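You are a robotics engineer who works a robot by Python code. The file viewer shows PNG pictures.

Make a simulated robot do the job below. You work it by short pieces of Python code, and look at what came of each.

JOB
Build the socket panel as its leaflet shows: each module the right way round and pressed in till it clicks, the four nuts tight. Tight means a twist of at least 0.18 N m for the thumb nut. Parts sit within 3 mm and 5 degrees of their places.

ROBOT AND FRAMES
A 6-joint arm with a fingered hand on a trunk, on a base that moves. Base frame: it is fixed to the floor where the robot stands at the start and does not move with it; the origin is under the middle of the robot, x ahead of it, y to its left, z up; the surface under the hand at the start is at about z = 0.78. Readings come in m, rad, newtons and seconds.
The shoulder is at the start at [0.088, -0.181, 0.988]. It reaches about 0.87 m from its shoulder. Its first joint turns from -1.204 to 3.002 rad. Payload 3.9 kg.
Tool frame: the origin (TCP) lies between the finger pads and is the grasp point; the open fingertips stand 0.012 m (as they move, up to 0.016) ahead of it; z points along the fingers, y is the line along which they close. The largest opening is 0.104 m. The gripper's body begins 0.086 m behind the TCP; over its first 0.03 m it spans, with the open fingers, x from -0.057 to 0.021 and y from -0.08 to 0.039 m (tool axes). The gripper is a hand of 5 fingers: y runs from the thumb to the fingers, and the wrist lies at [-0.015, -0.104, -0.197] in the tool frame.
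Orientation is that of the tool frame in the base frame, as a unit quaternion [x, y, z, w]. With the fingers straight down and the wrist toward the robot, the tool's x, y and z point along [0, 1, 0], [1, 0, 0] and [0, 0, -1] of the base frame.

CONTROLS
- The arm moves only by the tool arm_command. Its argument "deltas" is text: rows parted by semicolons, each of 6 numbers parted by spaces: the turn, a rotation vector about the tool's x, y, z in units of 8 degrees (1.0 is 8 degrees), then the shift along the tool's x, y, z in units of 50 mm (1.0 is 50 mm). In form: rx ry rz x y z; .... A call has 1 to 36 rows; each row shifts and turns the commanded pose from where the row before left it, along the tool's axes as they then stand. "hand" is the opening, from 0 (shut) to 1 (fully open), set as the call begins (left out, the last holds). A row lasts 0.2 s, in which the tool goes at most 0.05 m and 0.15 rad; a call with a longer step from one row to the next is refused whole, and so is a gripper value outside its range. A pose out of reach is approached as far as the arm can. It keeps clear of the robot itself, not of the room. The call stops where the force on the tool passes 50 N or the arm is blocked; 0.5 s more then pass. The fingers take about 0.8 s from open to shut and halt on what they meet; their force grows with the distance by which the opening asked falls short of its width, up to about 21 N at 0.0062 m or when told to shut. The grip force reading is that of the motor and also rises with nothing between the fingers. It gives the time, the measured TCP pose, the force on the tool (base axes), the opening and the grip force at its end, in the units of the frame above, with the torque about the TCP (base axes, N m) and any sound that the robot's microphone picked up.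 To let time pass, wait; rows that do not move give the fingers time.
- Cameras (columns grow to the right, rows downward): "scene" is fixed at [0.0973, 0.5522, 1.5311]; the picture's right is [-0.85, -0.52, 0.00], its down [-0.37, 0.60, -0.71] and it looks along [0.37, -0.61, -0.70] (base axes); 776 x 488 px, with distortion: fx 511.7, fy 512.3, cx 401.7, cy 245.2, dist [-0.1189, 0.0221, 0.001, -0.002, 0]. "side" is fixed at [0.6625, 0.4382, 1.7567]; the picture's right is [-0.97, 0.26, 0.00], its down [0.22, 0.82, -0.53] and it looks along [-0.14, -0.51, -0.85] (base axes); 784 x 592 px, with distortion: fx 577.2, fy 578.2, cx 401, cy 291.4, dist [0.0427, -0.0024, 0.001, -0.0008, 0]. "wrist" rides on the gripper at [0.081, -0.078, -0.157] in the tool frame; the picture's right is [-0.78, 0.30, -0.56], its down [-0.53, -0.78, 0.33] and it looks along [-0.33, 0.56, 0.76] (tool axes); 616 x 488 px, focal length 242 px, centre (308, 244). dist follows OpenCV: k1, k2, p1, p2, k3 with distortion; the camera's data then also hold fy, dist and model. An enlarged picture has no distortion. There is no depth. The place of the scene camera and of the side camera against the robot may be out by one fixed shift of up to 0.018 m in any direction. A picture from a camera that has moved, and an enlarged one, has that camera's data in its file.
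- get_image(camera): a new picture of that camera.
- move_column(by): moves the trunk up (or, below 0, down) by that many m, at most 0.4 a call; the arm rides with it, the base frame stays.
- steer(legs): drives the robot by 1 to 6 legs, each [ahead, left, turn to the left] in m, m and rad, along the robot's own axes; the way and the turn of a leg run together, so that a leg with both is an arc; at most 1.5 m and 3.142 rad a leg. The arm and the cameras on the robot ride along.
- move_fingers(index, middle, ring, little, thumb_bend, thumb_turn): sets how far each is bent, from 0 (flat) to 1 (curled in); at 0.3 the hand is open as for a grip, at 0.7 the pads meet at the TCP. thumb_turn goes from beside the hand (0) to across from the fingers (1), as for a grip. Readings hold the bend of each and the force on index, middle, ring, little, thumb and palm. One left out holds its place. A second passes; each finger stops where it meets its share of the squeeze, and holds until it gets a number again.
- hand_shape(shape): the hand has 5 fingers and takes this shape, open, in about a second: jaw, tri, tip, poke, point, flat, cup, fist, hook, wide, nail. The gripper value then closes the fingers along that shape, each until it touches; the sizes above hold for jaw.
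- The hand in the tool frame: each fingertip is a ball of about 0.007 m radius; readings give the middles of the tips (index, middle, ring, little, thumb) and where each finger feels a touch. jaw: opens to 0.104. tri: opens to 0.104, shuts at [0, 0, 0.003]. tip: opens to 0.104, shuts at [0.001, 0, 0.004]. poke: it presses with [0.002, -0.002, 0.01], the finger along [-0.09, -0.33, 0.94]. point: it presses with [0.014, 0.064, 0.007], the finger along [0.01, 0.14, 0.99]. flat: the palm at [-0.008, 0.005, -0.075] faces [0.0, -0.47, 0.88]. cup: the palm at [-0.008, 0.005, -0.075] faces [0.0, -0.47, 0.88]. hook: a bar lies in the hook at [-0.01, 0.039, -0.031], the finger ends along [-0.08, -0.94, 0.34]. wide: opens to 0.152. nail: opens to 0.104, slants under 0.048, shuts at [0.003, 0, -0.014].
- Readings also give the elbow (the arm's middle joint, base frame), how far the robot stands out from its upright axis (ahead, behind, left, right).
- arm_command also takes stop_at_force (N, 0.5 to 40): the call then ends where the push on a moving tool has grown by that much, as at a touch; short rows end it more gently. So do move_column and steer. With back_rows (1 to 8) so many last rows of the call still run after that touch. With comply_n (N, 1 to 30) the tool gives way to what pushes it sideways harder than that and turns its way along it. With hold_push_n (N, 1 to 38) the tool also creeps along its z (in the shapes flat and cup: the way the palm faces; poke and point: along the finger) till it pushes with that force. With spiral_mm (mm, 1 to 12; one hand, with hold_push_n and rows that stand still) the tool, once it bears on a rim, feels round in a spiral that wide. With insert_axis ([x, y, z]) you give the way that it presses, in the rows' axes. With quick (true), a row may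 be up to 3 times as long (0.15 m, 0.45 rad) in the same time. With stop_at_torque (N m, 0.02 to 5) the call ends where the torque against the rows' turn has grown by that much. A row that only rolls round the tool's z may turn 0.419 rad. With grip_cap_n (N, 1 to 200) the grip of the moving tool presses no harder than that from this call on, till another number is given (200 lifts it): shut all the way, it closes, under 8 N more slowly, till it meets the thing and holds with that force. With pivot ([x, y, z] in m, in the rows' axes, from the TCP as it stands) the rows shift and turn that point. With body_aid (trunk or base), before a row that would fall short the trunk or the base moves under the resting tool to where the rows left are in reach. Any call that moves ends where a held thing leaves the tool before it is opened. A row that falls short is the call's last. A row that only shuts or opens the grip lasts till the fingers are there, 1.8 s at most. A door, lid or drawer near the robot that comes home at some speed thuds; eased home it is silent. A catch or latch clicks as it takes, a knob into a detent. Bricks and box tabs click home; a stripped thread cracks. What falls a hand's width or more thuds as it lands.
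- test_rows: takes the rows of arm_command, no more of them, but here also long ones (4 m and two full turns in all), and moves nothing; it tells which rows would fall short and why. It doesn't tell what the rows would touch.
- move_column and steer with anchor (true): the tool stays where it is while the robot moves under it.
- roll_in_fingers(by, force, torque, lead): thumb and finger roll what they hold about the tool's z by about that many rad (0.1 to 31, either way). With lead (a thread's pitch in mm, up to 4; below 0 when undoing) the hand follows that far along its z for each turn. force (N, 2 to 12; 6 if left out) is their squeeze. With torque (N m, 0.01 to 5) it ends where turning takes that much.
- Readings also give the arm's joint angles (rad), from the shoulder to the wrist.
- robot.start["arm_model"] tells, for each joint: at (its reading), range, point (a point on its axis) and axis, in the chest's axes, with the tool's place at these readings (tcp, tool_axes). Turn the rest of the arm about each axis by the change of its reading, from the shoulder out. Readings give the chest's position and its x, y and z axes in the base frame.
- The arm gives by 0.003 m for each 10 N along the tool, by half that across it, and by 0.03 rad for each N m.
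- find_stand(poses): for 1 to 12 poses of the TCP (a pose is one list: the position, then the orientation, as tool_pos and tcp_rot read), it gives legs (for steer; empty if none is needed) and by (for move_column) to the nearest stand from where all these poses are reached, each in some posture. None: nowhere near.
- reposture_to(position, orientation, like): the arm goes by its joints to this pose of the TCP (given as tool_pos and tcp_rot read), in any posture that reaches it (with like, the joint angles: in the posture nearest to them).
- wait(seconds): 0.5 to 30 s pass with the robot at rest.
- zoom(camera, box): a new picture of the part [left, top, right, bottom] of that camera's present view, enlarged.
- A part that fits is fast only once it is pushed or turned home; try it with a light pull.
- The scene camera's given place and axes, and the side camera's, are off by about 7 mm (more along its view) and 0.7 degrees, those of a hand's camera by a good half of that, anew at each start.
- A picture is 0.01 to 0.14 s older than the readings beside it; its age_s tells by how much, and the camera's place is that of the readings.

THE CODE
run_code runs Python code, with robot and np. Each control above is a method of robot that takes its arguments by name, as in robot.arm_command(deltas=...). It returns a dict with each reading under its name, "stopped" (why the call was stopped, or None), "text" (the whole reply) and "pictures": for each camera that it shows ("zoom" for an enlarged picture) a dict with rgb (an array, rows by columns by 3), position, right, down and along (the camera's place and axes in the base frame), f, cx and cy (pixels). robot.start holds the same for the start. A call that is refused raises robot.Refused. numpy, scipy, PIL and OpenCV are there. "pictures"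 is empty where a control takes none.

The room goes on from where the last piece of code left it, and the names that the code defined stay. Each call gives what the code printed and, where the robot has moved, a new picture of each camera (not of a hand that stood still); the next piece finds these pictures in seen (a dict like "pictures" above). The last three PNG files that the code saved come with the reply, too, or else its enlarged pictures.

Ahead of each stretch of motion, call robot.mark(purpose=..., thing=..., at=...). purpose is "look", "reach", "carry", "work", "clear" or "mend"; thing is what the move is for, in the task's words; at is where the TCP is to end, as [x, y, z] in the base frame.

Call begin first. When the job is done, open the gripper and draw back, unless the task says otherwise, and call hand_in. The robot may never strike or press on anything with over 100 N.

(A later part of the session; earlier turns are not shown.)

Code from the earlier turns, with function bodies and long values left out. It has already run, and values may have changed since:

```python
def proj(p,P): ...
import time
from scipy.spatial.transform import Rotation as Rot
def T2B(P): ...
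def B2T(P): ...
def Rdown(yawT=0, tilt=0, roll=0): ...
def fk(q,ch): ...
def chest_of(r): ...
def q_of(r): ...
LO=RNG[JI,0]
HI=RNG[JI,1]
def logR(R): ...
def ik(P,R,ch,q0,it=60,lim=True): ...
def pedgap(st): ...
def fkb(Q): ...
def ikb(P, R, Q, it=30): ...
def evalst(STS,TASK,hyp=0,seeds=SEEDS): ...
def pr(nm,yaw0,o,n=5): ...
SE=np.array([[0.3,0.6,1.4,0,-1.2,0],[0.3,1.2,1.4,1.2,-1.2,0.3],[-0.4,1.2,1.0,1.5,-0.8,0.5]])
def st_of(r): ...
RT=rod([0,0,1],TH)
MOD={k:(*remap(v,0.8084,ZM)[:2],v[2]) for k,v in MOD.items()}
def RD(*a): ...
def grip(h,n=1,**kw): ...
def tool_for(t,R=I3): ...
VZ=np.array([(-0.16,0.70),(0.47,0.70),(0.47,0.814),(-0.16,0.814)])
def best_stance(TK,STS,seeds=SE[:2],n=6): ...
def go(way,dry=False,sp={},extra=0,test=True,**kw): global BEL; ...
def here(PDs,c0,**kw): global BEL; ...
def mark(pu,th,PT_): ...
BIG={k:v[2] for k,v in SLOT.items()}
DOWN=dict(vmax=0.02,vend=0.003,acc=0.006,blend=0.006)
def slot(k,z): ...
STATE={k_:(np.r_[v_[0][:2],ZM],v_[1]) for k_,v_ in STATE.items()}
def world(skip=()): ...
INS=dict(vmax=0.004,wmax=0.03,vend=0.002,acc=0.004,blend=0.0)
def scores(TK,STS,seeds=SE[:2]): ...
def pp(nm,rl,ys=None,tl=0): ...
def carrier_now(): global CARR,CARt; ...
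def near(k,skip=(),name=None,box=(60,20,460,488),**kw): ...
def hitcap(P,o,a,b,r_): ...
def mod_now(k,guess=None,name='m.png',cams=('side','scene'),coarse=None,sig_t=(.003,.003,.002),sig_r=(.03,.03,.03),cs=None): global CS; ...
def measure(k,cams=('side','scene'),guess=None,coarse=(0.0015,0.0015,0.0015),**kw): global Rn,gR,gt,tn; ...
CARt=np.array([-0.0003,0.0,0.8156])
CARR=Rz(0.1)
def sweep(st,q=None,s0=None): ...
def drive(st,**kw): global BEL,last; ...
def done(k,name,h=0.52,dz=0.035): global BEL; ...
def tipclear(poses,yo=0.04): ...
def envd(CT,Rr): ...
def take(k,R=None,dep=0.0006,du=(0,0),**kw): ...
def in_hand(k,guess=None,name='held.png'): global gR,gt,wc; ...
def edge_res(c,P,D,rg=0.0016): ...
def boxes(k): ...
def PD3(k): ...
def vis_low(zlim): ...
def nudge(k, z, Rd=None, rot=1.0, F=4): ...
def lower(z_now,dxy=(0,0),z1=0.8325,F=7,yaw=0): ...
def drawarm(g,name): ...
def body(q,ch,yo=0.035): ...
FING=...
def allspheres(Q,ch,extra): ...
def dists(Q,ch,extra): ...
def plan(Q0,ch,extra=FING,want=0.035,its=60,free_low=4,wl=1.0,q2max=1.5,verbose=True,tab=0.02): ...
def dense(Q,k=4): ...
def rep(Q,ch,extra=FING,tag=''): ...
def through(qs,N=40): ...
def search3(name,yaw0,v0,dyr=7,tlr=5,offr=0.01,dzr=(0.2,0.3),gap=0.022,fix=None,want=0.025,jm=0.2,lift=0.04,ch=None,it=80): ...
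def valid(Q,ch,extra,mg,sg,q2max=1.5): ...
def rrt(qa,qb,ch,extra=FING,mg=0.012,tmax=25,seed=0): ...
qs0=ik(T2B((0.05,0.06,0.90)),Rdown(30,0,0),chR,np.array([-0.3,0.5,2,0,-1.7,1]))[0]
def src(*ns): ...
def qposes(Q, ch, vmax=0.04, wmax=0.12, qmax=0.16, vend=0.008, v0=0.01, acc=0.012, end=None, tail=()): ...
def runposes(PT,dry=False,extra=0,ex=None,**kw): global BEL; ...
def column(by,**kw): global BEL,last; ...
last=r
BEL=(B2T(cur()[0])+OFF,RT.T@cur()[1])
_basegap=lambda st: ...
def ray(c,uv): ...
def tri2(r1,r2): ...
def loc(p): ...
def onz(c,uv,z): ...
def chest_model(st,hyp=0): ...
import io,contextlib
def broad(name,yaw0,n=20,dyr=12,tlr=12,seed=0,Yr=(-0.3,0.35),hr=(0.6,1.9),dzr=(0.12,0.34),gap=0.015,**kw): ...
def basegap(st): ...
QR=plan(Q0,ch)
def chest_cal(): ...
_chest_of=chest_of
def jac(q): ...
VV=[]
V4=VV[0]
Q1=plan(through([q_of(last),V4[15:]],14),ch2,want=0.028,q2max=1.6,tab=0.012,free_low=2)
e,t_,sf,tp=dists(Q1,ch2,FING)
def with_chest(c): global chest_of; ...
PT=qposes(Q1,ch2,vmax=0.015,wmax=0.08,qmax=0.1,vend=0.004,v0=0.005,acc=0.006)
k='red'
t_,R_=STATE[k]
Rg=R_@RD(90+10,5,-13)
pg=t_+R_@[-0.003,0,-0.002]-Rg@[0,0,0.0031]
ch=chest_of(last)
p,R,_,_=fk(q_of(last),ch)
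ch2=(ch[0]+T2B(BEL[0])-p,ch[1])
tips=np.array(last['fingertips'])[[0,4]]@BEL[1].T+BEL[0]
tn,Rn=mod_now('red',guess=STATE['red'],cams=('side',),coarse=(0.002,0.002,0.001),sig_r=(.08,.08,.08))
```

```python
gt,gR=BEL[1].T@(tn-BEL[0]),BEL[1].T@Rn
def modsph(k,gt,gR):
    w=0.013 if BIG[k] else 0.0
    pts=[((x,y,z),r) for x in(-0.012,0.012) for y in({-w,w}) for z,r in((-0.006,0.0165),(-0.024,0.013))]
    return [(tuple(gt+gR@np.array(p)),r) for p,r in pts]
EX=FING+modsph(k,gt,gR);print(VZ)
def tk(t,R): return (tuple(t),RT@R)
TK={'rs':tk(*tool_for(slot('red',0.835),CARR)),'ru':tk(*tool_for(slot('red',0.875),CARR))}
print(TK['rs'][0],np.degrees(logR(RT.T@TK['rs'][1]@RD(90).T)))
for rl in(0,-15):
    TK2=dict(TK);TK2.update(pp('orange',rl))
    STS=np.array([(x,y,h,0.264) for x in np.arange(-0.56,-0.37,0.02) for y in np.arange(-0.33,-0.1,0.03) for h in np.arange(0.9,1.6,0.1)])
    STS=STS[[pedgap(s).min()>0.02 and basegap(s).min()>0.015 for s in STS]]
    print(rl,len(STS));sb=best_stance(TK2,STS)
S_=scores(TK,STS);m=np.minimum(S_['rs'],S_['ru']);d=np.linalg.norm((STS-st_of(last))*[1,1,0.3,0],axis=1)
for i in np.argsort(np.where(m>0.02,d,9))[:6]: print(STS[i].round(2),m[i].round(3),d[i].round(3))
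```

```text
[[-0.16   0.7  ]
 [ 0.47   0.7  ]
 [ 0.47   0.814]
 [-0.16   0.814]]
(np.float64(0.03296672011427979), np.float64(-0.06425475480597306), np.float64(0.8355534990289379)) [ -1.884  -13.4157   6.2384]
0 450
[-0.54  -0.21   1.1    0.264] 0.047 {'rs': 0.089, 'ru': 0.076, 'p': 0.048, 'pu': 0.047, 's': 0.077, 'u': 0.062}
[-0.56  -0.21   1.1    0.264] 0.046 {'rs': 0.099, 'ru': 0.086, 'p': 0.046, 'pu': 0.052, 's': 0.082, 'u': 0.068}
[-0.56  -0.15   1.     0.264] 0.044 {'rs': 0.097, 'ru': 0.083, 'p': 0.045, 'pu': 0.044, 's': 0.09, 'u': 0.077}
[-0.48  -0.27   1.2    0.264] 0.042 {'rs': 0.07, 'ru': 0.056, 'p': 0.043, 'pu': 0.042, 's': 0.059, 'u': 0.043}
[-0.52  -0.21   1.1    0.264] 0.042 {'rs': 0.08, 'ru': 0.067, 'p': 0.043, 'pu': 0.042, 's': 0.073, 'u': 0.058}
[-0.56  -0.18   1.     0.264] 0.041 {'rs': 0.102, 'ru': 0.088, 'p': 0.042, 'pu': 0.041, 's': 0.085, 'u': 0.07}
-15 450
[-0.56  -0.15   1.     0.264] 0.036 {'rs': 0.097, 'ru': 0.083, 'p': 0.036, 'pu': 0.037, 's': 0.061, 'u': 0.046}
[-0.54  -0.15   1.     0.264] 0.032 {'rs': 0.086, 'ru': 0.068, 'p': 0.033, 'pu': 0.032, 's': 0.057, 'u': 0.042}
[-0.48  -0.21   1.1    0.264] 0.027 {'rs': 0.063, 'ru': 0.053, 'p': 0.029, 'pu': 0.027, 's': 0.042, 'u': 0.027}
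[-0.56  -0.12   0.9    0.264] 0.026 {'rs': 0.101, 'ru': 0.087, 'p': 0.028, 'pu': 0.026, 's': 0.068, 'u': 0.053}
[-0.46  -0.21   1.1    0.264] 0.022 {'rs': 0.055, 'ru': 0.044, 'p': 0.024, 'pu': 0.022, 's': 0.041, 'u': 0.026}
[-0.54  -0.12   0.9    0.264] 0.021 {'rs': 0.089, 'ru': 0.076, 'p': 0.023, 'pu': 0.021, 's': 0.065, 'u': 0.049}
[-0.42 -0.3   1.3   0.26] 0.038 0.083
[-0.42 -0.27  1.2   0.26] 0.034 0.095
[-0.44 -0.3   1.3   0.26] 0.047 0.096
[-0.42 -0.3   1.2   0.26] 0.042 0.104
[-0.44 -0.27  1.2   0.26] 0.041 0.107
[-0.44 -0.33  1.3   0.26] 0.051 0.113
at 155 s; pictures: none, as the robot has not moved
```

```python
SP=np.array([-0.48,-0.27,1.2,0.264]);cS=chest_model(SP)
pe,Re=tool_for(slot('red',0.895),CARR);qe,e=ik(T2B(pe),RT@Re,cS,qs0);print(qe.round(2),e)
ch=chest_of(last);p,R,_,_=fk(q_of(last),ch);ch2=(ch[0]+T2B(BEL[0])-p,ch[1])
rep(np.array([qe]*2),ch2,EX);print(B2T(fk(qe,ch2)[0]));sweep(SP,q=qe)
qa=q_of(last)
qh,e=ik(T2B(BEL[0]+[-0.002,0.003,0.014]),RT@BEL[1],ch2,qa);print(qa.round(2),qh.round(2),e)
Q0=through([qh,V4[15:],QR[38],QR[34],QR[30],QR[26],QR[22],QR[18],QR[12],qe],40)
QO=plan(Q0,ch2,EX,free_low=5,tab=0.015)
e,t_,sf,tp=dists(QO,ch2,EX);L,Rr,C,R2,_=allspheres(QO,ch2,EX)
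gp=STATE['green'][0]
dg=(np.linalg.norm(np.maximum(np.abs((C-(gp-[0,0,0.016]))@STATE['green'][1])-[0.0224,0.0124,0.016],0),axis=2)-R2).min(1)
print(np.c_[QO,tp,e.min(1),t_.min(1),dg,[jac(q)[1] for q in QO]].round(3)[[0,1,2,3,4,5,6,7,8,10,12,14,16,20,24,28,32,36,39]])
```

```text
[-0.63  1.41  2.12  0.64 -0.56  0.35] 0.01775505904464867
 env 0.097 at 0.00 sph 37 table 0.012 self 0.244 jm 0.40 q2max 1.41 q4min 2.12 |q6|min 0.56 len 0.00
[0.0609 0.0724 0.8851]
sweep min [0.124 0.152 0.277 0.137 0.016 0.014] tcp path [[0.059, 0.081, 0.894], [0.052, 0.033, 0.894], [0.041, -0.014, 0.894], [0.025, -0.061, 0.894]]
[-0.17  1.24  0.4   2.26 -1.03 -1.87] [-0.44  1.32  0.57  2.52 -0.94 -1.84] 3.3104829829102976e-06
cost 0.424 env 0.015 at 0.01 sph 18 table -0.026 self 0.242 jm 0.34 q2max 1.50 q4min 0.57 |q6|min 0.56 len 0.61
[[-0.445  1.322  0.569  2.519 -0.941 -1.841  0.414 -0.202  0.825  0.016 -0.026  0.026  0.018]
 [-0.529  1.404  0.778  2.382 -0.907 -1.9    0.404 -0.174  0.835  0.018 -0.016  0.005  0.021]
 [-0.561  1.468  0.913  2.253 -0.904 -1.94   0.399 -0.15   0.848  0.025 -0.002  0.009  0.018]
 [-0.545  1.498  0.987  2.145 -0.923 -1.961  0.398 -0.131  0.86   0.03   0.01   0.014  0.015]
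 [-0.501  1.503  1.025  2.059 -0.953 -1.962  0.398 -0.115  0.871  0.032  0.021  0.025  0.014]
 [-0.45   1.502  1.048  1.992 -0.984 -1.945  0.398 -0.102  0.881  0.032  0.032  0.035  0.014]
 [-0.401  1.501  1.064  1.94  -1.014 -1.91   0.398 -0.09   0.892  0.033  0.042  0.047  0.013]
 [-0.356  1.5    1.079  1.899 -1.038 -1.86   0.397 -0.079  0.902  0.033  0.053  0.06   0.013]
 [-0.315  1.5    1.094  1.866 -1.056 -1.797  0.396 -0.068  0.913  0.033  0.063  0.073  0.012]
 [-0.245  1.499  1.124  1.815 -1.069 -1.64   0.392 -0.047  0.931  0.033  0.081  0.099  0.012]
 [-0.186  1.492  1.156  1.773 -1.056 -1.457  0.386 -0.025  0.945  0.033  0.094  0.123  0.012]
 [-0.139  1.479  1.193  1.728 -1.025 -1.268  0.379 -0.002  0.955  0.033  0.104  0.146  0.013]
 [-0.11   1.464  1.248  1.671 -0.989 -1.089  0.367  0.021  0.961  0.032  0.109  0.169  0.014]
 [-0.119  1.444  1.409  1.519 -0.921 -0.783  0.33   0.059  0.962  0.031  0.111  0.207  0.015]
 [-0.213  1.451  1.605  1.35  -0.877 -0.527  0.279  0.074  0.948  0.036  0.096  0.222  0.011]
 [-0.33   1.462  1.785  1.174 -0.824 -0.288  0.223  0.079  0.928  0.048  0.077  0.237  0.005]
 [-0.444  1.461  1.935  0.987 -0.75  -0.055  0.165  0.08   0.91   0.052  0.058  0.262  0.001]
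 [-0.554  1.442  2.052  0.79  -0.652  0.176  0.106  0.077  0.894  0.073  0.029  0.297  0.002]
 [-0.633  1.412  2.116  0.638 -0.559  0.348  0.061  0.072  0.885  0.097  0.012  0.327  0.001]]
at 155 s; pictures: none, as the robot has not moved
```

```python
def jacb(Q):
    p,R,pts,axs=fkb(Q);J=np.concatenate([np.cross(axs,p[:,None]-pts),0.25*axs],2);return np.linalg.det(J)*1e4,np.linalg.svd(J,compute_uv=False)[:,-1]
def allsol(PT_,R,ch,n=200,ex=FING,show_=True):
    rg=np.random.default_rng(0);Q=rg.uniform(LO,HI,(n,6));Pc=(T2B(PT_)-ch[0])@ch[1];Rc=ch[1].T@RT@R
    Q,E=ikb(np.tile(Pc,(n,1)),np.tile(Rc,(n,1,1)),Q,60);Q=Q[E<3e-4];U=[]
    for q in Q:
        if not any(np.abs(q-u).max()<0.15 for u in U): U.append(q)
    if not U: print('none');return U
    U=np.array(U);e,t_,sf,tp=dists(U,ch,ex);d,s=jacb(U)
    if show_:
        for i in range(len(U)): print('  ',U[i].round(2),'env %.3f tab %.3f self %.3f det %.2f smin %.3f'%(e[i].min(),t_[i,:30].min(),sf[i].min(),d[i],s[i]))
    return U
print(SE)
for z in(0.84,0.875,0.895): print(z);allsol(*tool_for(slot('red',z),CARR),cS)
print(jacb(np.array([qs0,[-0.644,0.461,2.166,-0.461,-1.656,0.956]])))
```

```text
[[ 0.3  0.6  1.4  0.  -1.2  0. ]
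 [ 0.3  1.2  1.4  1.2 -1.2  0.3]
 [-0.4  1.2  1.   1.5 -0.8  0.5]]
0.84
   [-0.33  1.14  1.67 -1.96  0.64  2.63] env 0.092 tab 0.065 self 0.229 det 1.37 smin 0.058
   [-1.1   2.28  1.96  2.71  0.46 -1.  ] env 0.092 tab 0.065 self 0.210 det -1.10 smin 0.062
   [-0.37  0.92  2.01  0.69 -0.85 -0.15] env 0.092 tab 0.065 self 0.203 det -1.46 smin 0.060
   [-1.12  2.    1.67 -1.19 -0.22  2.65] env 0.092 tab 0.065 self 0.231 det 0.38 smin 0.016
0.875
   [-0.41  1.33  1.74 -1.89  0.57  2.77] env 0.110 tab 0.100 self 0.242 det 0.72 smin 0.042
   [-0.47  1.13  2.09  0.71 -0.76  0.05] env 0.110 tab 0.100 self 0.228 det -0.69 smin 0.031
   [-0.9   1.66  1.97  0.09 -0.3   1.05] env 0.110 tab 0.100 self 0.248 det 0.31 smin 0.013
0.895
   [-0.52  1.53  1.78 -1.82  0.43  2.89] env 0.120 tab 0.120 self 0.248 det 0.18 smin 0.014
(array([-2.7808, -1.9507]), array([0.0839, 0.0677]))
at 155 s; pictures: none, as the robot has not moved
```

```python
def scores2(TK,STS,seeds=SE):
    EV=evalst(STS,TK,seeds=seeds);out={};QQ={}
    for k_,v in EV.items():
        Q=v[0];d,s=jacb(Q.reshape(-1,6));d=d.reshape(Q.shape[:2]);s=s.reshape(Q.shape[:2])
        sc=np.where(v[1]&(Q[...,4]<-0.2)&(d<0)&(Q[...,1]<1.5),np.minimum.reduce([v[2]*1.5,v[3]+0.005,(v[4]-0.05)*0.15,s*0.8]),-1);out[k_]=sc.max(1);QQ[k_]=Q[np.arange(len(Q)),sc.argmax(1)]
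    return out,QQ
def grid(xs,ys,hs,dzs,pg=0.02,bg=0.012):
    STS=np.array([(x,y,h,dz) for x in xs for y in ys for h in hs for dz in dzs]);return STS[[pedgap(s).min()>pg and basegap(s).min()>bg for s in STS]]
def best2(TK,STS,n=6,near_=None,cap=0.04):
    S_,QQ=scores2(TK,STS);m=np.min(list(S_.values()),0);o=-m if near_ is None else -np.minimum(m,cap)+0.03*np.linalg.norm((STS-near_)*[1,1,0.3,1],axis=1)
    for i in np.argsort(o)[:n]: print(np.round(STS[i],3),m[i].round(3),{k_:float(S_[k_][i].round(3)) for k_ in S_})
    i=int(np.argmin(o));return STS[i],{k_:QQ[k_][i] for k_ in QQ}
TK2=dict(TK);TK2.update(pp('orange',0));t0=time.time()
for dz in(0.264,0.30):
    STS=grid(np.arange(-0.58,-0.37,0.025),np.arange(-0.36,-0.08,0.035),np.arange(0.8,1.6,0.1),[dz]);print(dz,len(STS));best2(TK2,STS,4);print();best2(TK2,STS,3,near_=st_of(last));print();best2(TK,STS,3,near_=st_of(last))
print(time.time()-t0)
```

```text
0.264 463
[-0.58  -0.115  0.9    0.264] 0.038 {'rs': 0.06, 'ru': 0.046, 'p': 0.039, 'pu': 0.038, 's': 0.076, 'u': 0.064}
[-0.555 -0.185  1.     0.264] 0.034 {'rs': 0.062, 'ru': 0.047, 'p': 0.034, 'pu': 0.039, 's': 0.079, 'u': 0.068}
[-0.53  -0.185  1.     0.264] 0.033 {'rs': 0.059, 'ru': 0.042, 'p': 0.034, 'pu': 0.033, 's': 0.078, 'u': 0.063}
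[-0.555 -0.115  0.9    0.264] 0.032 {'rs': 0.056, 'ru': 0.038, 'p': 0.033, 'pu': 0.032, 's': 0.073, 'u': 0.061}

[-0.58  -0.115  0.9    0.264] 0.038 {'rs': 0.06, 'ru': 0.046, 'p': 0.039, 'pu': 0.038, 's': 0.076, 'u': 0.064}
[-0.555 -0.185  1.     0.264] 0.034 {'rs': 0.062, 'ru': 0.047, 'p': 0.034, 'pu': 0.039, 's': 0.079, 'u': 0.068}
[-0.53  -0.185  1.     0.264] 0.033 {'rs': 0.059, 'ru': 0.042, 'p': 0.034, 'pu': 0.033, 's': 0.078, 'u': 0.063}

[-0.43  -0.29   1.2    0.264] 0.042 {'rs': 0.057, 'ru': 0.042}
[-0.455 -0.29   1.2    0.264] 0.042 {'rs': 0.059, 'ru': 0.042}
[-0.43  -0.325  1.2    0.264] 0.054 {'rs': 0.068, 'ru': 0.054}
0.3 463
[-0.555 -0.15   1.     0.3  ] 0.043 {'rs': 0.062, 'ru': 0.046, 'p': 0.044, 'pu': 0.043, 's': 0.082, 'u': 0.069}
[-0.58  -0.115  0.9    0.3  ] 0.039 {'rs': 0.068, 'ru': 0.059, 'p': 0.04, 'pu': 0.039, 's': 0.088, 'u': 0.077}
[-0.53 -0.15  1.    0.3 ] 0.037 {'rs': 0.062, 'ru': 0.04, 'p': 0.038, 'pu': 0.037, 's': 0.08, 'u': 0.067}
[-0.455 -0.255  1.2    0.3  ] 0.034 {'rs': 0.062, 'ru': 0.04, 'p': 0.034, 'pu': 0.038, 's': 0.074, 'u': 0.058}

[-0.555 -0.15   1.     0.3  ] 0.043 {'rs': 0.062, 'ru': 0.046, 'p': 0.044, 'pu': 0.043, 's': 0.082, 'u': 0.069}
[-0.405 -0.29   1.3    0.3  ] 0.034 {'rs': 0.059, 'ru': 0.041, 'p': 0.034, 'pu': 0.038, 's': 0.044, 'u': 0.048}
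[-0.58  -0.115  0.9    0.3  ] 0.039 {'rs': 0.068, 'ru': 0.059, 'p': 0.04, 'pu': 0.039, 's': 0.088, 'u': 0.077}

[-0.405 -0.29   1.3    0.3  ] 0.041 {'rs': 0.059, 'ru': 0.041}
[-0.43  -0.255  1.2    0.3  ] 0.043 {'rs': 0.062, 'ru': 0.043}
[-0.43  -0.325  1.3    0.3  ] 0.054 {'rs': 0.07, 'ru': 0.054}
6.172221660614014
at 155 s; pictures: none, as the robot has not moved
```

```python
def broad(name,yaw0,n=20,dyr=10,tlr=5,seed=0,Yr=(-0.3,0.35),hr=(0.6,1.9),dzr=(0.12,0.34),gap=0.015,**kw):
    rg=np.random.default_rng(seed);m=MOD[name];out=[]
    for i in range(n):
        h=rg.uniform(*hr);st=np.array([0,rg.uniform(*Yr),h,rg.uniform(*dzr)]);st[0]=(pedgap(st).min()-gap)
        roll=rg.uniform(-30,30);R=Rdown(m[2]+yaw0,0,roll);P=T2B([m[0],m[1],0.805]);best=None
        for j in range(3):
            q0=np.array([rg.uniform(-0.5,0.8),rg.uniform(0.8,1.4),0.8,rg.uniform(-2.5,2.5),rg.choice([-1,1]),rg.uniform(-2.5,2.5)]);q,e=ik(P,R,chest_model(st),q0,30)
            if best is None or e<best[1]: best=(q,e)
        v0=np.r_[st,best[0],0,np.radians(roll),-0.03,0,0];buf=io.StringIO()
        with contextlib.redirect_stdout(buf): v=search4(name,yaw0,v0,dyr=dyr,tlr=tlr,dzr=dzr,gap=gap,it=60,wo=2,wy=0.02,wr=0.002,zc=0.8085,lift=0.025,**kw)
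        if buf.getvalue().startswith('ok'): out.append(v)
    out.sort(key=lambda v:-v[12]);return out
t0=time.time();BP={}
for y0 in(90,-90,0):
    BP[y0]=broad('purple',y0,n=12,Yr=(-0.33,-0.15));pr('purple',y0,BP[y0],5);print(time.time()-t0)
```

```text
purple 90 cl 0.024 st [-0.41 -0.31  1.09  0.12] q [-0.06  1.26  0.67 -0.87  0.86  1.23] tilt/roll/dyaw [ -5. -26.  10.] off 0.008
purple 90 cl 0.024 st [-0.41 -0.31  1.09  0.12] q [-0.06  1.26  0.67 -0.87  0.86  1.23] tilt/roll/dyaw [ -5. -26.  10.] off 0.008
purple 90 cl 0.024 st [-0.41 -0.31  1.09  0.12] q [-0.06  1.26  0.67 -0.87  0.86  1.23] tilt/roll/dyaw [ -5. -26.  10.] off 0.008
purple 90 cl 0.024 st [-0.41 -0.31  1.09  0.12] q [-0.06  1.26  0.67 -0.87  0.86  1.23] tilt/roll/dyaw [ -5. -26.  10.] off 0.008
purple 90 cl 0.024 st [-0.41 -0.31  1.09  0.12] q [-0.06  1.26  0.67 -0.87  0.86  1.23] tilt/roll/dyaw [ -5. -26.  10.] off 0.008
36.89845275878906
purple -90 cl 0.014 st [-0.35 -0.24  1.57  0.29] q [-0.95  1.28  0.75 -1.62  1.03 -0.41] tilt/roll/dyaw [ 5. 21. -2.] off -0.010
purple -90 cl 0.014 st [-0.36 -0.24  1.57  0.29] q [-0.95  1.28  0.75 -1.62  1.03 -0.41] tilt/roll/dyaw [ 5. 21. -2.] off -0.010
purple -90 cl 0.014 st [-0.36 -0.24  1.57  0.29] q [-0.95  1.28  0.75 -1.62  1.03 -0.41] tilt/roll/dyaw [ 5. 21. -2.] off -0.010
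purple -90 cl -0.027 st [-0.4  -0.01  1.28  0.22] q [-0.86  1.31  0.79  1.39 -0.95  2.43] tilt/roll/dyaw [ 5. 15.  5.] off -0.009
purple -90 cl -0.027 st [-0.37 -0.09  1.53  0.34] q [-0.54  0.95  0.47  1.1  -0.92  2.44] tilt/roll/dyaw [ 5. 15.  4.] off -0.009
73.08661007881165
purple 0 cl 0.018 st [-0.43 -0.32  1.09  0.12] q [-0.42  1.26  0.91 -0.18  0.33  2.62] tilt/roll/dyaw [-2. 46. 10.] off -0.005
purple 0 cl 0.018 st [-0.48 -0.36  1.33  0.12] q [-0.31  1.2   0.4  -0.19  0.59  2.63] tilt/roll/dyaw [-1. 46. 10.] off -0.006
purple 0 cl 0.018 st [-0.48 -0.46  1.43  0.12] q [-0.57  1.27  0.67  0.14  0.33  2.59] tilt/roll/dyaw [-0. 46. 10.] off -0.006
purple 0 cl 0.014 st [-0.36 -0.24  1.57  0.28] q [-0.95  1.33  0.79 -1.93  0.93 -1.85] tilt/roll/dyaw [ -0. -29. -10.] off -0.010
purple 0 cl -0.027 st [-0.41 -0.06  1.08  0.25] q [ 0.25  1.03  0.4   0.6  -0.73  0.51] tilt/roll/dyaw [  3. -12.  -1.] off 0.006
115.71475434303284
at 155 s; pictures: none, as the robot has not moved
```

```python
kw=dict(wo=2,wy=0.02,wr=0.002,zc=0.8085,lift=0.025,it=150,q4m=0.4)
VS_={}
for nm in('purple','green'):
    print('here');VS_[nm,'here']=search4(nm,90,V4,dyr=12,tlr=6,gap=-1,fix=st_of(last),ch=ch2,**kw)
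    print('free');VS_[nm,'free']=search4(nm,90,VS_[nm,'here'],dyr=12,tlr=6,gap=0.015,dzr=(0.12,0.34),**kw)
    print(VS_[nm,'free'][:4],np.round(jac(VS_[nm,'free'][4:10]),3))
for v,c_ in((VS_['purple','here'],ch2),(VS_['purple','free'],chest_model(VS_['purple','free'][:4])),(VS_['green','free'],chest_model(VS_['green','free'][:4]))):
    L,Rr,C,R2,tp=allspheres(np.array([v[4:10],v[15:]]),c_,FING);e=envd(C.reshape(-1,3),np.tile(R2,2)).reshape(4,2,-1)
    for w,nm in enumerate(('board','wedge','wall')): print(nm,[(int(i),round(float(e[w,0,i]),3)) for i in np.argsort(e[w,0])[:4]])
    print(C[0,30])
```

```text
here
BAD purple 90 cl 0.009 st [-0.37 -0.26  1.47  0.26] q [-0.59  1.3   0.4   2.66 -1.06 -1.75] tilt/roll/dyaw [ 6. -3. 10.] off -0.010
    hover q [-0.75  1.38  0.47  2.66 -1.16 -1.83]
free
ok purple 90 cl 0.018 st [-0.38 -0.26  1.41  0.24] q [-0.54  1.3   0.41  2.66 -1.04 -1.87] tilt/roll/dyaw [  4. -10.  12.] off -0.004
    hover q [-0.67  1.4   0.52  2.66 -1.07 -1.85]
[-0.3791 -0.2605  1.4142  0.2401] [-0.589  0.011]
here
ok green 90 cl 0.012 st [-0.37 -0.26  1.47  0.26] q [-0.15  1.24  0.62  2.18 -1.08 -1.85] tilt/roll/dyaw [  3. -11.   7.] off -0.002
    hover q [-0.16  1.29  0.64  2.2  -1.13 -1.85]
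free
ok green 90 cl 0.019 st [-0.37 -0.25  1.49  0.24] q [-0.42  1.34  0.7   2.43 -1.   -2.  ] tilt/roll/dyaw [  6. -15.  12.] off 0.010
    hover q [-0.57  1.46  0.83  2.44 -0.98 -2.04]
[-0.3683 -0.2491  1.488   0.2421] [-1.059  0.022]
board [(30, 0.02), (14, 0.039), (13, 0.04), (12, 0.05)]
wedge [(30, 0.017), (31, 0.06), (37, 0.085), (36, 0.085)]
wall [(35, 0.011), (28, 0.012), (16, 0.014), (17, 0.015)]
[ 0.3049 -0.3537  0.9889]
board [(14, 0.018), (13, 0.019), (30, 0.025), (12, 0.034)]
wedge [(30, 0.018), (31, 0.052), (14, 0.067), (13, 0.07)]
wall [(35, 0.018), (28, 0.021), (25, 0.025), (16, 0.025)]
[ 0.295  -0.3786  0.9623]
board [(14, 0.019), (13, 0.022), (15, 0.031), (12, 0.033)]
wedge [(30, 0.019), (34, 0.043), (27, 0.045), (38, 0.051)]
wall [(18, 0.019), (19, 0.027), (16, 0.033), (20, 0.035)]
[ 0.3161 -0.2461  0.9539]
at 155 s; pictures: none, as the robot has not moved
```

```python
STS=grid(np.arange(-0.46,-0.38,0.015),np.arange(-0.32,-0.23,0.015),np.arange(1.15,1.42,0.05),[0.28,0.30,0.32]);print(len(STS))
SP,QQ=best2(TK2,STS,5,near_=st_of(last));print({k_:v.round(2) for k_,v in QQ.items()})
cS=chest_model(SP);qe=QQ['ru']
rep(np.array([qe]*2),ch2,EX);print(B2T(fk(qe,ch2)[0]));sweep(SP,q=qe,s0=(*st_of(last)[:3],SP[3]))
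```

```text
450
[-0.4  -0.26  1.3   0.32] 0.037 {'rs': 0.06, 'ru': 0.038, 'p': 0.039, 'pu': 0.037, 's': 0.049, 'u': 0.058}
[-0.4   -0.275  1.3    0.32 ] 0.037 {'rs': 0.063, 'ru': 0.045, 'p': 0.038, 'pu': 0.037, 's': 0.041, 'u': 0.049}
[-0.4  -0.29  1.3   0.3 ] 0.035 {'rs': 0.057, 'ru': 0.041, 'p': 0.035, 'pu': 0.036, 's': 0.037, 'u': 0.044}
[-0.43  -0.245  1.25   0.32 ] 0.036 {'rs': 0.062, 'ru': 0.036, 'p': 0.04, 'pu': 0.039, 's': 0.075, 'u': 0.063}
[-0.415 -0.245  1.25   0.32 ] 0.035 {'rs': 0.063, 'ru': 0.039, 'p': 0.037, 'pu': 0.035, 's': 0.057, 'u': 0.063}
{'rs': array([-0.57,  0.67,  2.06,  0.36, -0.79, -0.06]), 'ru': array([-0.65,  0.86,  2.17,  0.34, -0.78,  0.16]), 'p': array([ 0.64, -0.09,  0.66, -0.72, -1.04,  1.32]), 'pu': array([ 0.61, -0.1 ,  0.84, -0.68, -1.16,  1.21]), 's': array([-0.34,  0.19,  1.93, -0.45, -1.46,  1.4 ]), 'u': array([-0.34,  0.22,  2.05, -0.42, -1.56,  1.36])}
 env 0.074 at 0.00 sph 45 table -0.041 self 0.164 jm 0.34 q2max 0.86 q4min 2.17 |q6|min 0.78 len 0.00
[0.0228 0.0015 0.8111]
sweep min [0.12  0.143 0.346 0.118 0.016 0.014] tcp path [[0.021, 0.011, 0.876], [0.027, -0.014, 0.876], [0.031, -0.039, 0.876], [0.033, -0.064, 0.876]]
at 155 s; pictures: none, as the robot has not moved
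```

```python
for up_ in(0.02,0.04,0.056): rep(np.array([q_of(last)]*2),(ch2[0]+[0,0,up_],ch2[1]),EX,str(up_))
ch3=(ch2[0]+[0,0,0.056],ch2[1]);qa=q_of(last)
pe,Re=tool_for(slot('red',0.885),CARR);qe,e=ik(T2B(pe),RT@Re,cS,QQ['ru']);print(qe.round(2),e,jac(qe),B2T(fk(qe,ch3)[0]))
def lowq2(q,d): return q-np.array([0,d,0,0,0,0])
Q0=through([qa,lowq2(QR[36],0.12),lowq2(QR[30],0.12),lowq2(QR[26],0.12),lowq2(QR[22],0.12),lowq2(QR[18],0.1),QR[12],qe],40)
QO=plan(Q0,ch3,EX,free_low=3,tab=0.02,its=100)
e,t_,sf,tp=dists(QO,ch3,EX)
print(np.c_[QO,tp,e.min(1),t_.min(1),jacb(QO)[0],jacb(QO)[1]].round(3)[[0,1,2,3,4,6,8,10,12,14,16,20,24,28,32,36,39]])
```

```text
0.02 env 0.014 at 0.00 sph 18 table -0.020 self 0.237 jm 0.37 q2max 1.24 q4min 0.41 |q6|min 1.03 len 0.00
0.04 env 0.014 at 0.00 sph 18 table -0.000 self 0.237 jm 0.37 q2max 1.24 q4min 0.41 |q6|min 1.03 len 0.00
0.056 env 0.014 at 0.00 sph 18 table 0.016 self 0.237 jm 0.37 q2max 1.24 q4min 0.41 |q6|min 1.03 len 0.00
[-0.68  0.92  2.19  0.32 -0.77  0.24] 5.597819162293584e-08 (np.float64(-0.8002142812755461), np.float64(0.037694215831511675)) [0.0229 0.0016 0.8771]
cost 0.514 env 0.014 at 0.00 sph 18 table 0.004 self 0.166 jm 0.32 q2max 1.35 q4min 0.41 |q6|min 0.77 len 0.65
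[[-0.173  1.239  0.405  2.265 -1.035 -1.868  0.416 -0.205  0.867  0.014  0.016 -0.359  0.007]
 [-0.261  1.254  0.595  2.223 -0.986 -1.994  0.407 -0.179  0.86   0.019  0.009 -0.854  0.018]
 [-0.317  1.281  0.738  2.162 -0.952 -2.076  0.401 -0.157  0.863  0.025  0.011 -1.07   0.024]
 [-0.34   1.306  0.834  2.094 -0.94  -2.116  0.398 -0.139  0.87   0.029  0.018 -1.127  0.026]
 [-0.339  1.324  0.897  2.028 -0.946 -2.123  0.396 -0.123  0.879  0.032  0.028 -1.128  0.026]
 [-0.291  1.346  0.971  1.91  -0.989 -2.063  0.394 -0.097  0.899  0.033  0.049 -1.102  0.025]
 [-0.215  1.35   1.013  1.814 -1.035 -1.932  0.392 -0.073  0.92   0.033  0.069 -1.101  0.025]
 [-0.128  1.337  1.041  1.733 -1.066 -1.757  0.388 -0.048  0.937  0.033  0.086 -1.145  0.025]
 [-0.042  1.312  1.064  1.657 -1.076 -1.559  0.383 -0.023  0.949  0.034  0.098 -1.233  0.027]
 [ 0.032  1.278  1.091  1.579 -1.073 -1.36   0.374  0.003  0.958  0.032  0.106 -1.355  0.03 ]
 [ 0.077  1.242  1.146  1.487 -1.069 -1.178  0.361  0.027  0.962  0.032  0.111 -1.503  0.033]
 [ 0.06   1.18   1.339  1.278 -1.063 -0.88   0.317  0.063  0.959  0.031  0.107 -1.752  0.042]
 [-0.08   1.156  1.591  1.077 -1.051 -0.634  0.258  0.07   0.944  0.038  0.092 -1.621  0.044]
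 [-0.244  1.136  1.821  0.869 -1.014 -0.403  0.196  0.064  0.927  0.033  0.076 -1.276  0.04 ]
 [-0.412  1.103  2.008  0.656 -0.958 -0.171  0.133  0.048  0.911  0.045  0.059 -0.947  0.035]
 [-0.573  1.034  2.144  0.449 -0.872  0.061  0.07   0.025  0.896  0.071  0.022 -0.763  0.032]
 [-0.683  0.925  2.193  0.319 -0.766  0.238  0.023  0.002  0.877  0.098  0.004 -0.8    0.038]]
at 155 s; pictures: none, as the robot has not moved
```

```python
def leant(): print([l for l in last['text'].split('\n') if 'leant' in l or 'stop' in l or 'heard' in l])
mark('carry','red module',slot('red',0.842))
r=column(0.056);leant();assert r['stopped'] is None
print(r['finger forces'],r['width'])
ch=chest_of(last);p,R,_,_=fk(q_of(last),ch);ch3=(ch[0]+T2B(BEL[0])-p,ch[1])
qe2,e=ik(fk(qe,ch3)[0]+[0,0,0.006],fk(qe,ch3)[1],ch3,qe);u=np.linspace(0,1,40)[:,None]
QO=plan(QO+(1-u)**3*(q_of(last)-QO[0])+u**3*(qe2-QO[-1]),ch3,EX,free_low=3,tab=0.02,its=60)
with_chest(ch3)
PT=qposes(QO,ch3,vmax=0.035,v0=0.005,acc=0.008,vend=0.008);r=runposes(PT,ex=EX);with_chest(None);leant();print(r['finger forces'],r['width'])
```

```text
t 156.5 stop None T [ 0.4158 -0.205   0.8649] F [0.5, 0.0, 0.4] M [0.02, -0.02, -0.03] w 0.0175 ff [14.2, 0.0, 0.0, 0.0, 14.0, 0.0]
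stance [-0.3722 -0.2551  1.4699  0.32  ] q [-0.1   1.22  0.35  2.18 -1.06 -1.88]
['stops so far: 2']
[14.2, 0.0, 0.0, 0.0, 14.0, 0.0] 0.0175
cost 0.500 env 0.015 at 0.01 sph 18 table 0.007 self 0.168 jm 0.31 q2max 1.32 q4min 0.35 |q6|min 0.75 len 0.64
rows 29 ikerr 0.0001 clear board/wedge/wall/table [0.018 0.031 0.014 0.095] self 0.168 jmargin 0.29 maxdq 0.16 |q6|min 0.75 qend [-0.71  0.97  2.21  0.3  -0.75  0.3 ]
 env 0.014 at 0.05 sph 18 table 0.008 self 0.168 jm 0.29 q2max 1.32 q4min 0.32 |q6|min 0.75 len 0.64
t 163.8 stop None T [0.0194 0.005  0.8927] F [1.0, 0.7, -0.7] M [0.04, 0.0, 0.0] w 0.0179 ff [13.9, 0.1, 0.0, 0.0, 14.0, 0.0]
   touch : [[0.0008, 0.0121, 0.0042], None, None, None, [0.0001, -0.0145, 0.0033]]
   stops so far : 2
   read-bel mm [-4.3  0.2  3.3] deg [-0.04 -0.04  0.41] q [-0.71  0.97  2.22  0.3  -0.76  0.3 ]
['stops so far: 2']
[13.9, 0.1, 0.0, 0.0, 14.0, 0.0] 0.0179
at 164 s; pictures: scene, wrist, side
```

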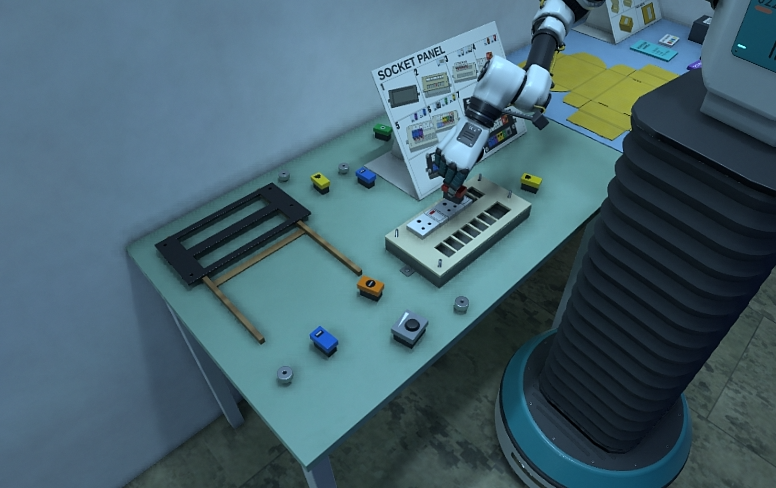

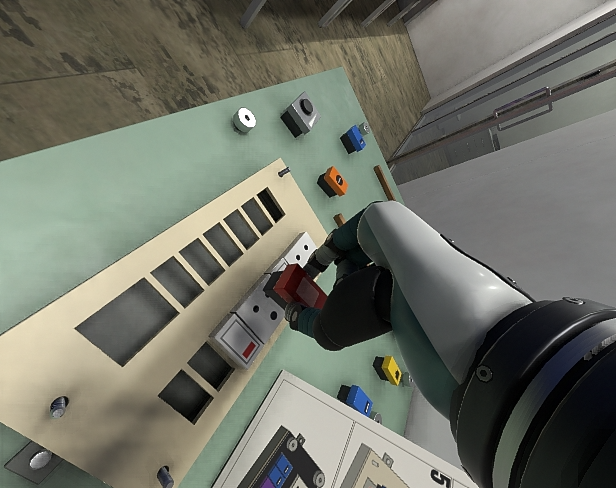

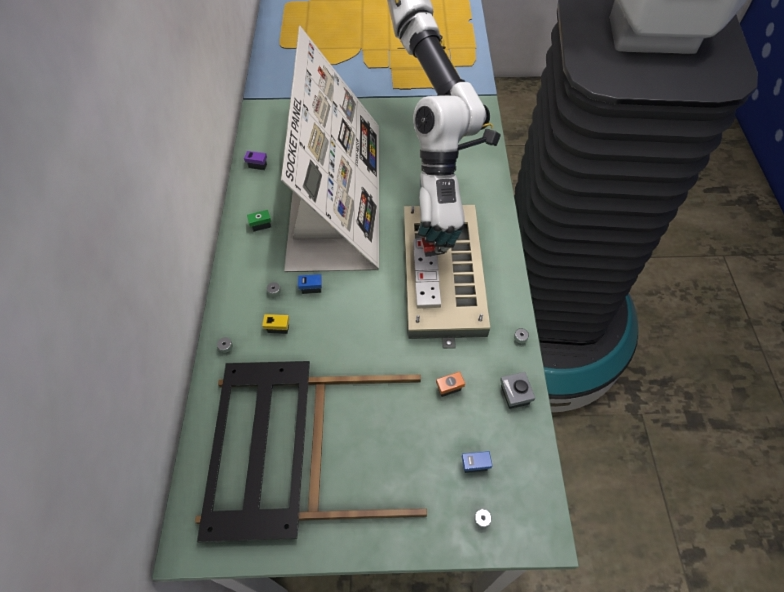

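```python
r=drive(SP);leant();assert r['stopped'] is None
carrier_now()
here(world(('red',)),CARt,box=(0,100,460,488),sig_r=(.003,)*3,coarse=(0.006,0.006,0.005))
tn,Rn=mod_now('red',coarse=(0.0015,0.0015,0.0015));print('old',gt,np.degrees(logR(gR.T@BEL[1].T@Rn)));gt,gR=BEL[1].T@(tn-BEL[0]),BEL[1].T@Rn;print(gt)
```

```text
sweep min [0.132 0.154 0.325 0.136 0.016 0.014] tcp path [[0.019, 0.011, 0.894], [0.024, -0.014, 0.894], [0.028, -0.039, 0.894], [0.031, -0.064, 0.894]]
t 165.3 stop None T [ 0.0302 -0.0698  0.8939] F [0.9, -0.5, -0.7] M [-0.01, 0.0, 0.0] w 0.0179 ff [14.1, 0.1, 0.0, 0.0, 14.0, 0.0]
stance [-0.4023 -0.2579  1.2979  0.32  ]
['stops so far: 2']
efit shift mm [-0.06  0.1  -0.12] turn deg [-0.01 -0.06  0.02] n [452, 459] of [466, 466] med res mm 0.092
carrier [0.0006 0.0005 0.8156] 0.05969368402783567
efit shift mm [ 1.04  1.18 -0.22] turn deg [-0.12 -0.08 -0.04] n [1430] of [1601] med res mm 0.120
tool [ 0.0308 -0.0706  0.8926] off mm [ 0.6 -0.7 -1.3] rot vs down [-11.55  -9.67  95.83] roff [0.09 0.04 0.14]
efit shift mm [ 0.02  0.09 -0.04] turn deg [-0.71 -0.35  0.42] n [157, 200, 187] of [181, 201, 188] med res mm 0.105
module [ 0.0333 -0.071   0.8922] off slot mm [-3.32 -6.5 ] bottom [-3.67 -6.54] deg [-0.07  0.67 -0.12]
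old [-0.0034 -0.0007  0.0014] [-0.7517  0.5336 -0.2336]
[-0.0023 -0.0007  0.001 ]
at 165 s; pictures: scene, wrist, side, m.png
```

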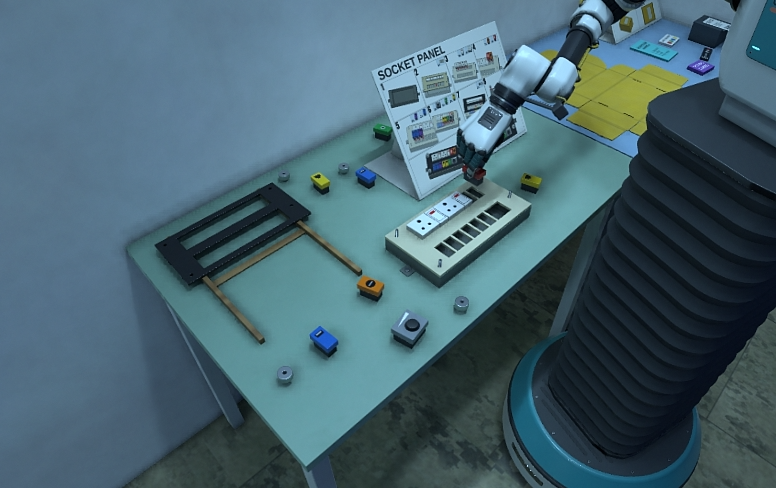

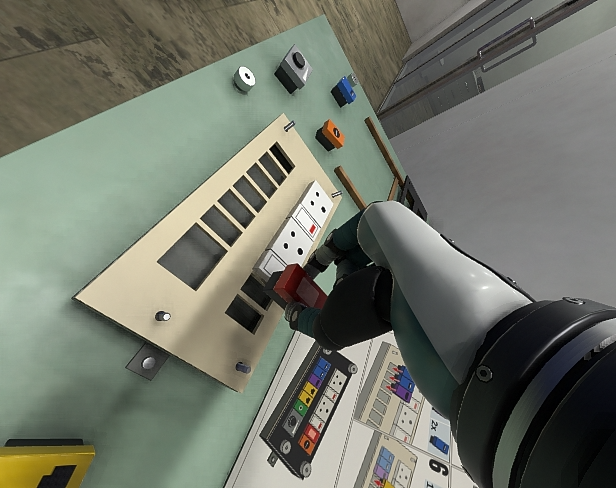

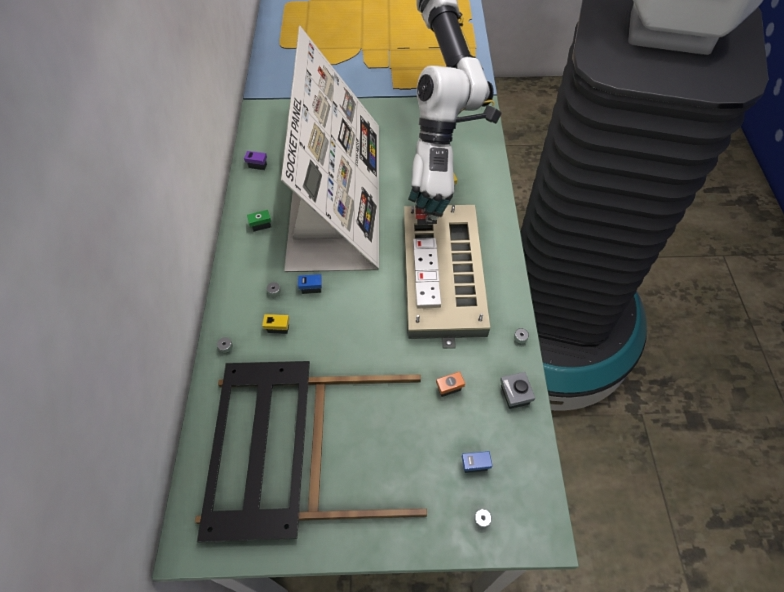

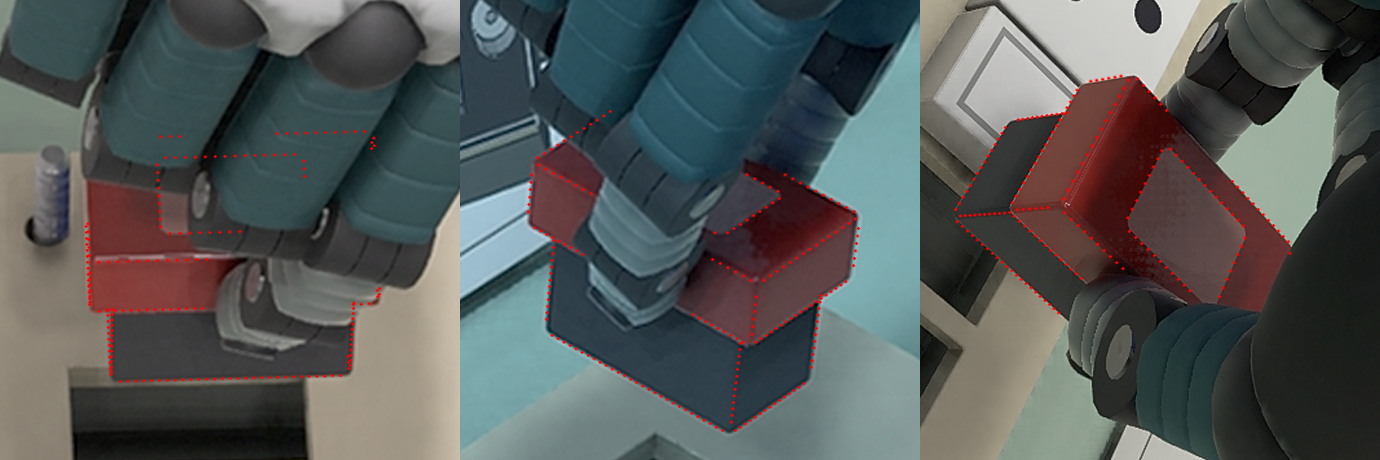

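```python
def crop_uv(c,tn,u,v,i):
    uv=proj(c,tn-[0,0,0.008]);s_=6500/(c['f']/((tn-c['position'])@c['along']));return uv+(np.array([u-460*i,v])-230)/s_
for u1,u2 in(((222,343),(588,291)),((274,357),(630,329))):
    p,e=tri2(ray(CS[0],crop_uv(CS[0],tn,*u1,0)),ray(CS[1],crop_uv(CS[1],tn,*u2,1)));print('nail in module frame mm',((p-tn)@Rn*1000).round(1),'tool',((p-BEL[0])@BEL[1]*1000).round(1),e)
print(((np.array(last['fingertips'])[[0,4]]-gt)@gR*1000).round(1))
go([tool_for(slot('red',0.872),CARR),tool_for(slot('red',0.8505),CARR)],sp=dict(vmax=0.012,vend=0.003,acc=0.005,blend=0.01),extra=1)
measure('red')
```

```text
nail in module frame mm [ 2.3 21.4 -9.5] tool [-4.7 20.6 10.6] 0.00011793270846052292
nail in module frame mm [ -5.8  21.1 -12.9] tool [ 4.1 21.4 11.9] 0.00027584368614699036
[[ -4.1  16.6  -4.1]
 [ -0.4 -18.4  -2.7]]
rows 5 ikerr 0.0000 clear board/wedge/wall/table [0.108 0.132 0.394 0.094] self 0.165 jmargin 0.34 maxdq 0.09 |q6|min 0.79 qend [-0.56  0.71  2.09  0.37 -0.81 -0.04]
t 167.3 stop None T [ 0.0359 -0.0642  0.8511] F [0.2, -0.3, -0.5] M [-0.01, 0.0, -0.02] w 0.0179 ff [14.0, 0.0, 0.0, 0.0, 14.0, 0.0]
   touch : [[0.0007, 0.0123, 0.0041], None, None, None, [0.0001, -0.0134, 0.0031]]
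   stops so far : 2
   read-bel mm [ 2.3 -0.9 -1.1] deg [-0.15 -0.19 -0.15]
efit shift mm [ 0.79 -0.13  0.17] turn deg [ 0.08 -0.06 -0.  ] n [457] of [487] med res mm 0.053
tool [ 0.0353 -0.064   0.8507] off mm [-0.6  0.2 -0.4] rot vs down [-12.25 -10.11  95.86] roff [-0.06  0.14  0.1 ]
efit shift mm [-0.11  0.04 -0.12] turn deg [0.17 0.42 0.38] n [112, 158, 187] of [125, 163, 188] med res mm 0.187
module [ 0.0379 -0.0643  0.8499] off slot mm [1.26 0.17] bottom [1.03 0.51] deg [ 0.64  0.45 -0.08]
at 167 s; pictures: scene, wrist, side, m.png
```

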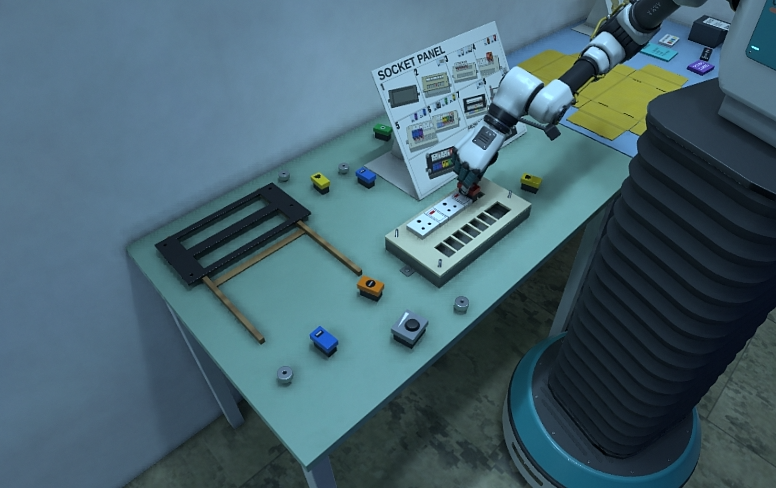

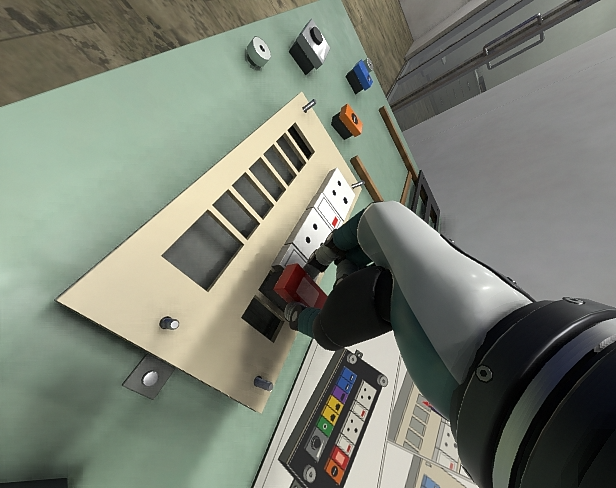

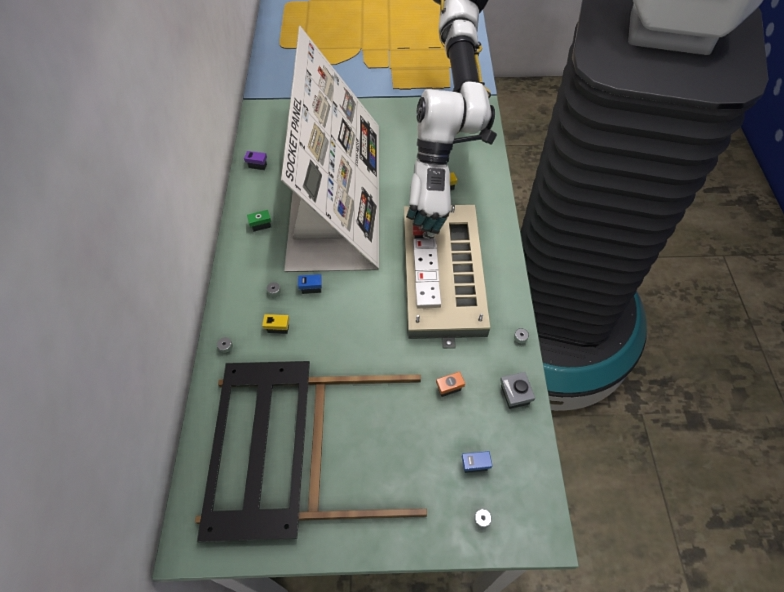

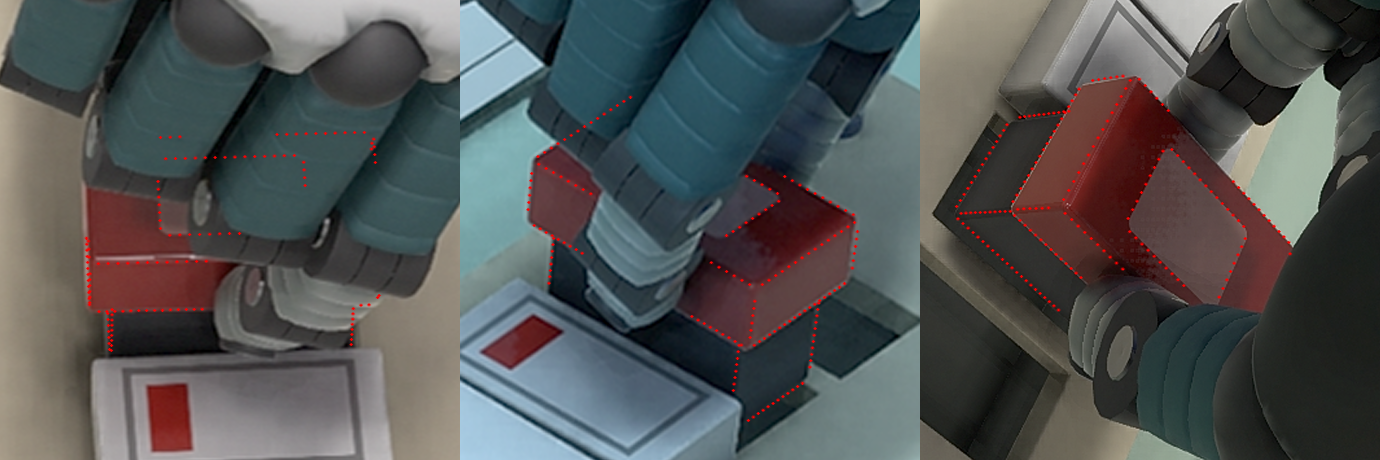

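```python
mark('work','red module',slot('red',0.843))
r=lower(tn[2],(-0.0012,-0.0004),z1=0.8427,F=6);leant()
measure('red',coarse=None)
```

```text
rows 3 ikerr 0.0000 clear board/wedge/wall/table [0.104 0.129 0.394 0.086] self 0.163 jmargin 0.43 maxdq 0.01 |q6|min 0.81 qend [-0.54  0.67  2.07  0.36 -0.81 -0.07]
t 168.5 stop None T [ 0.0335 -0.0638  0.8456] F [-0.7, 0.0, 3.5] M [0.09, -0.02, 0.05] w 0.018 ff [18.0, 0.0, 0.0, 0.1, 14.5, 0.1]
   touch : [[0.0015, 0.0132, 0.0057], None, None, None, [0.001, -0.0137, 0.0023]]
   stops so far : 2
   read-bel mm [-1.2  0.9  1.7] deg [ 0.15 -0.01 -0.09]
['stops so far: 2']
efit shift mm [1.31 0.27 0.51] turn deg [ 0.06 -0.05 -0.02] n [433] of [465] med res mm 0.053
tool [ 0.0343 -0.0644  0.8445] off mm [ 0.8 -0.6 -1.1] rot vs down [-12.15 -10.23  95.86] roff [-0.01  0.    0.1 ]
efit shift mm [-0.15  0.02 -0.07] turn deg [0.15 0.05 0.14] n [96, 134, 139] of [111, 140, 141] med res mm 0.156
module [ 0.0369 -0.0647  0.8437] off slot mm [ 0.25 -0.22] bottom [-0.1  0.3] deg [0.99 0.67 0.01]
at 169 s; pictures: scene, wrist, side, m.png
```

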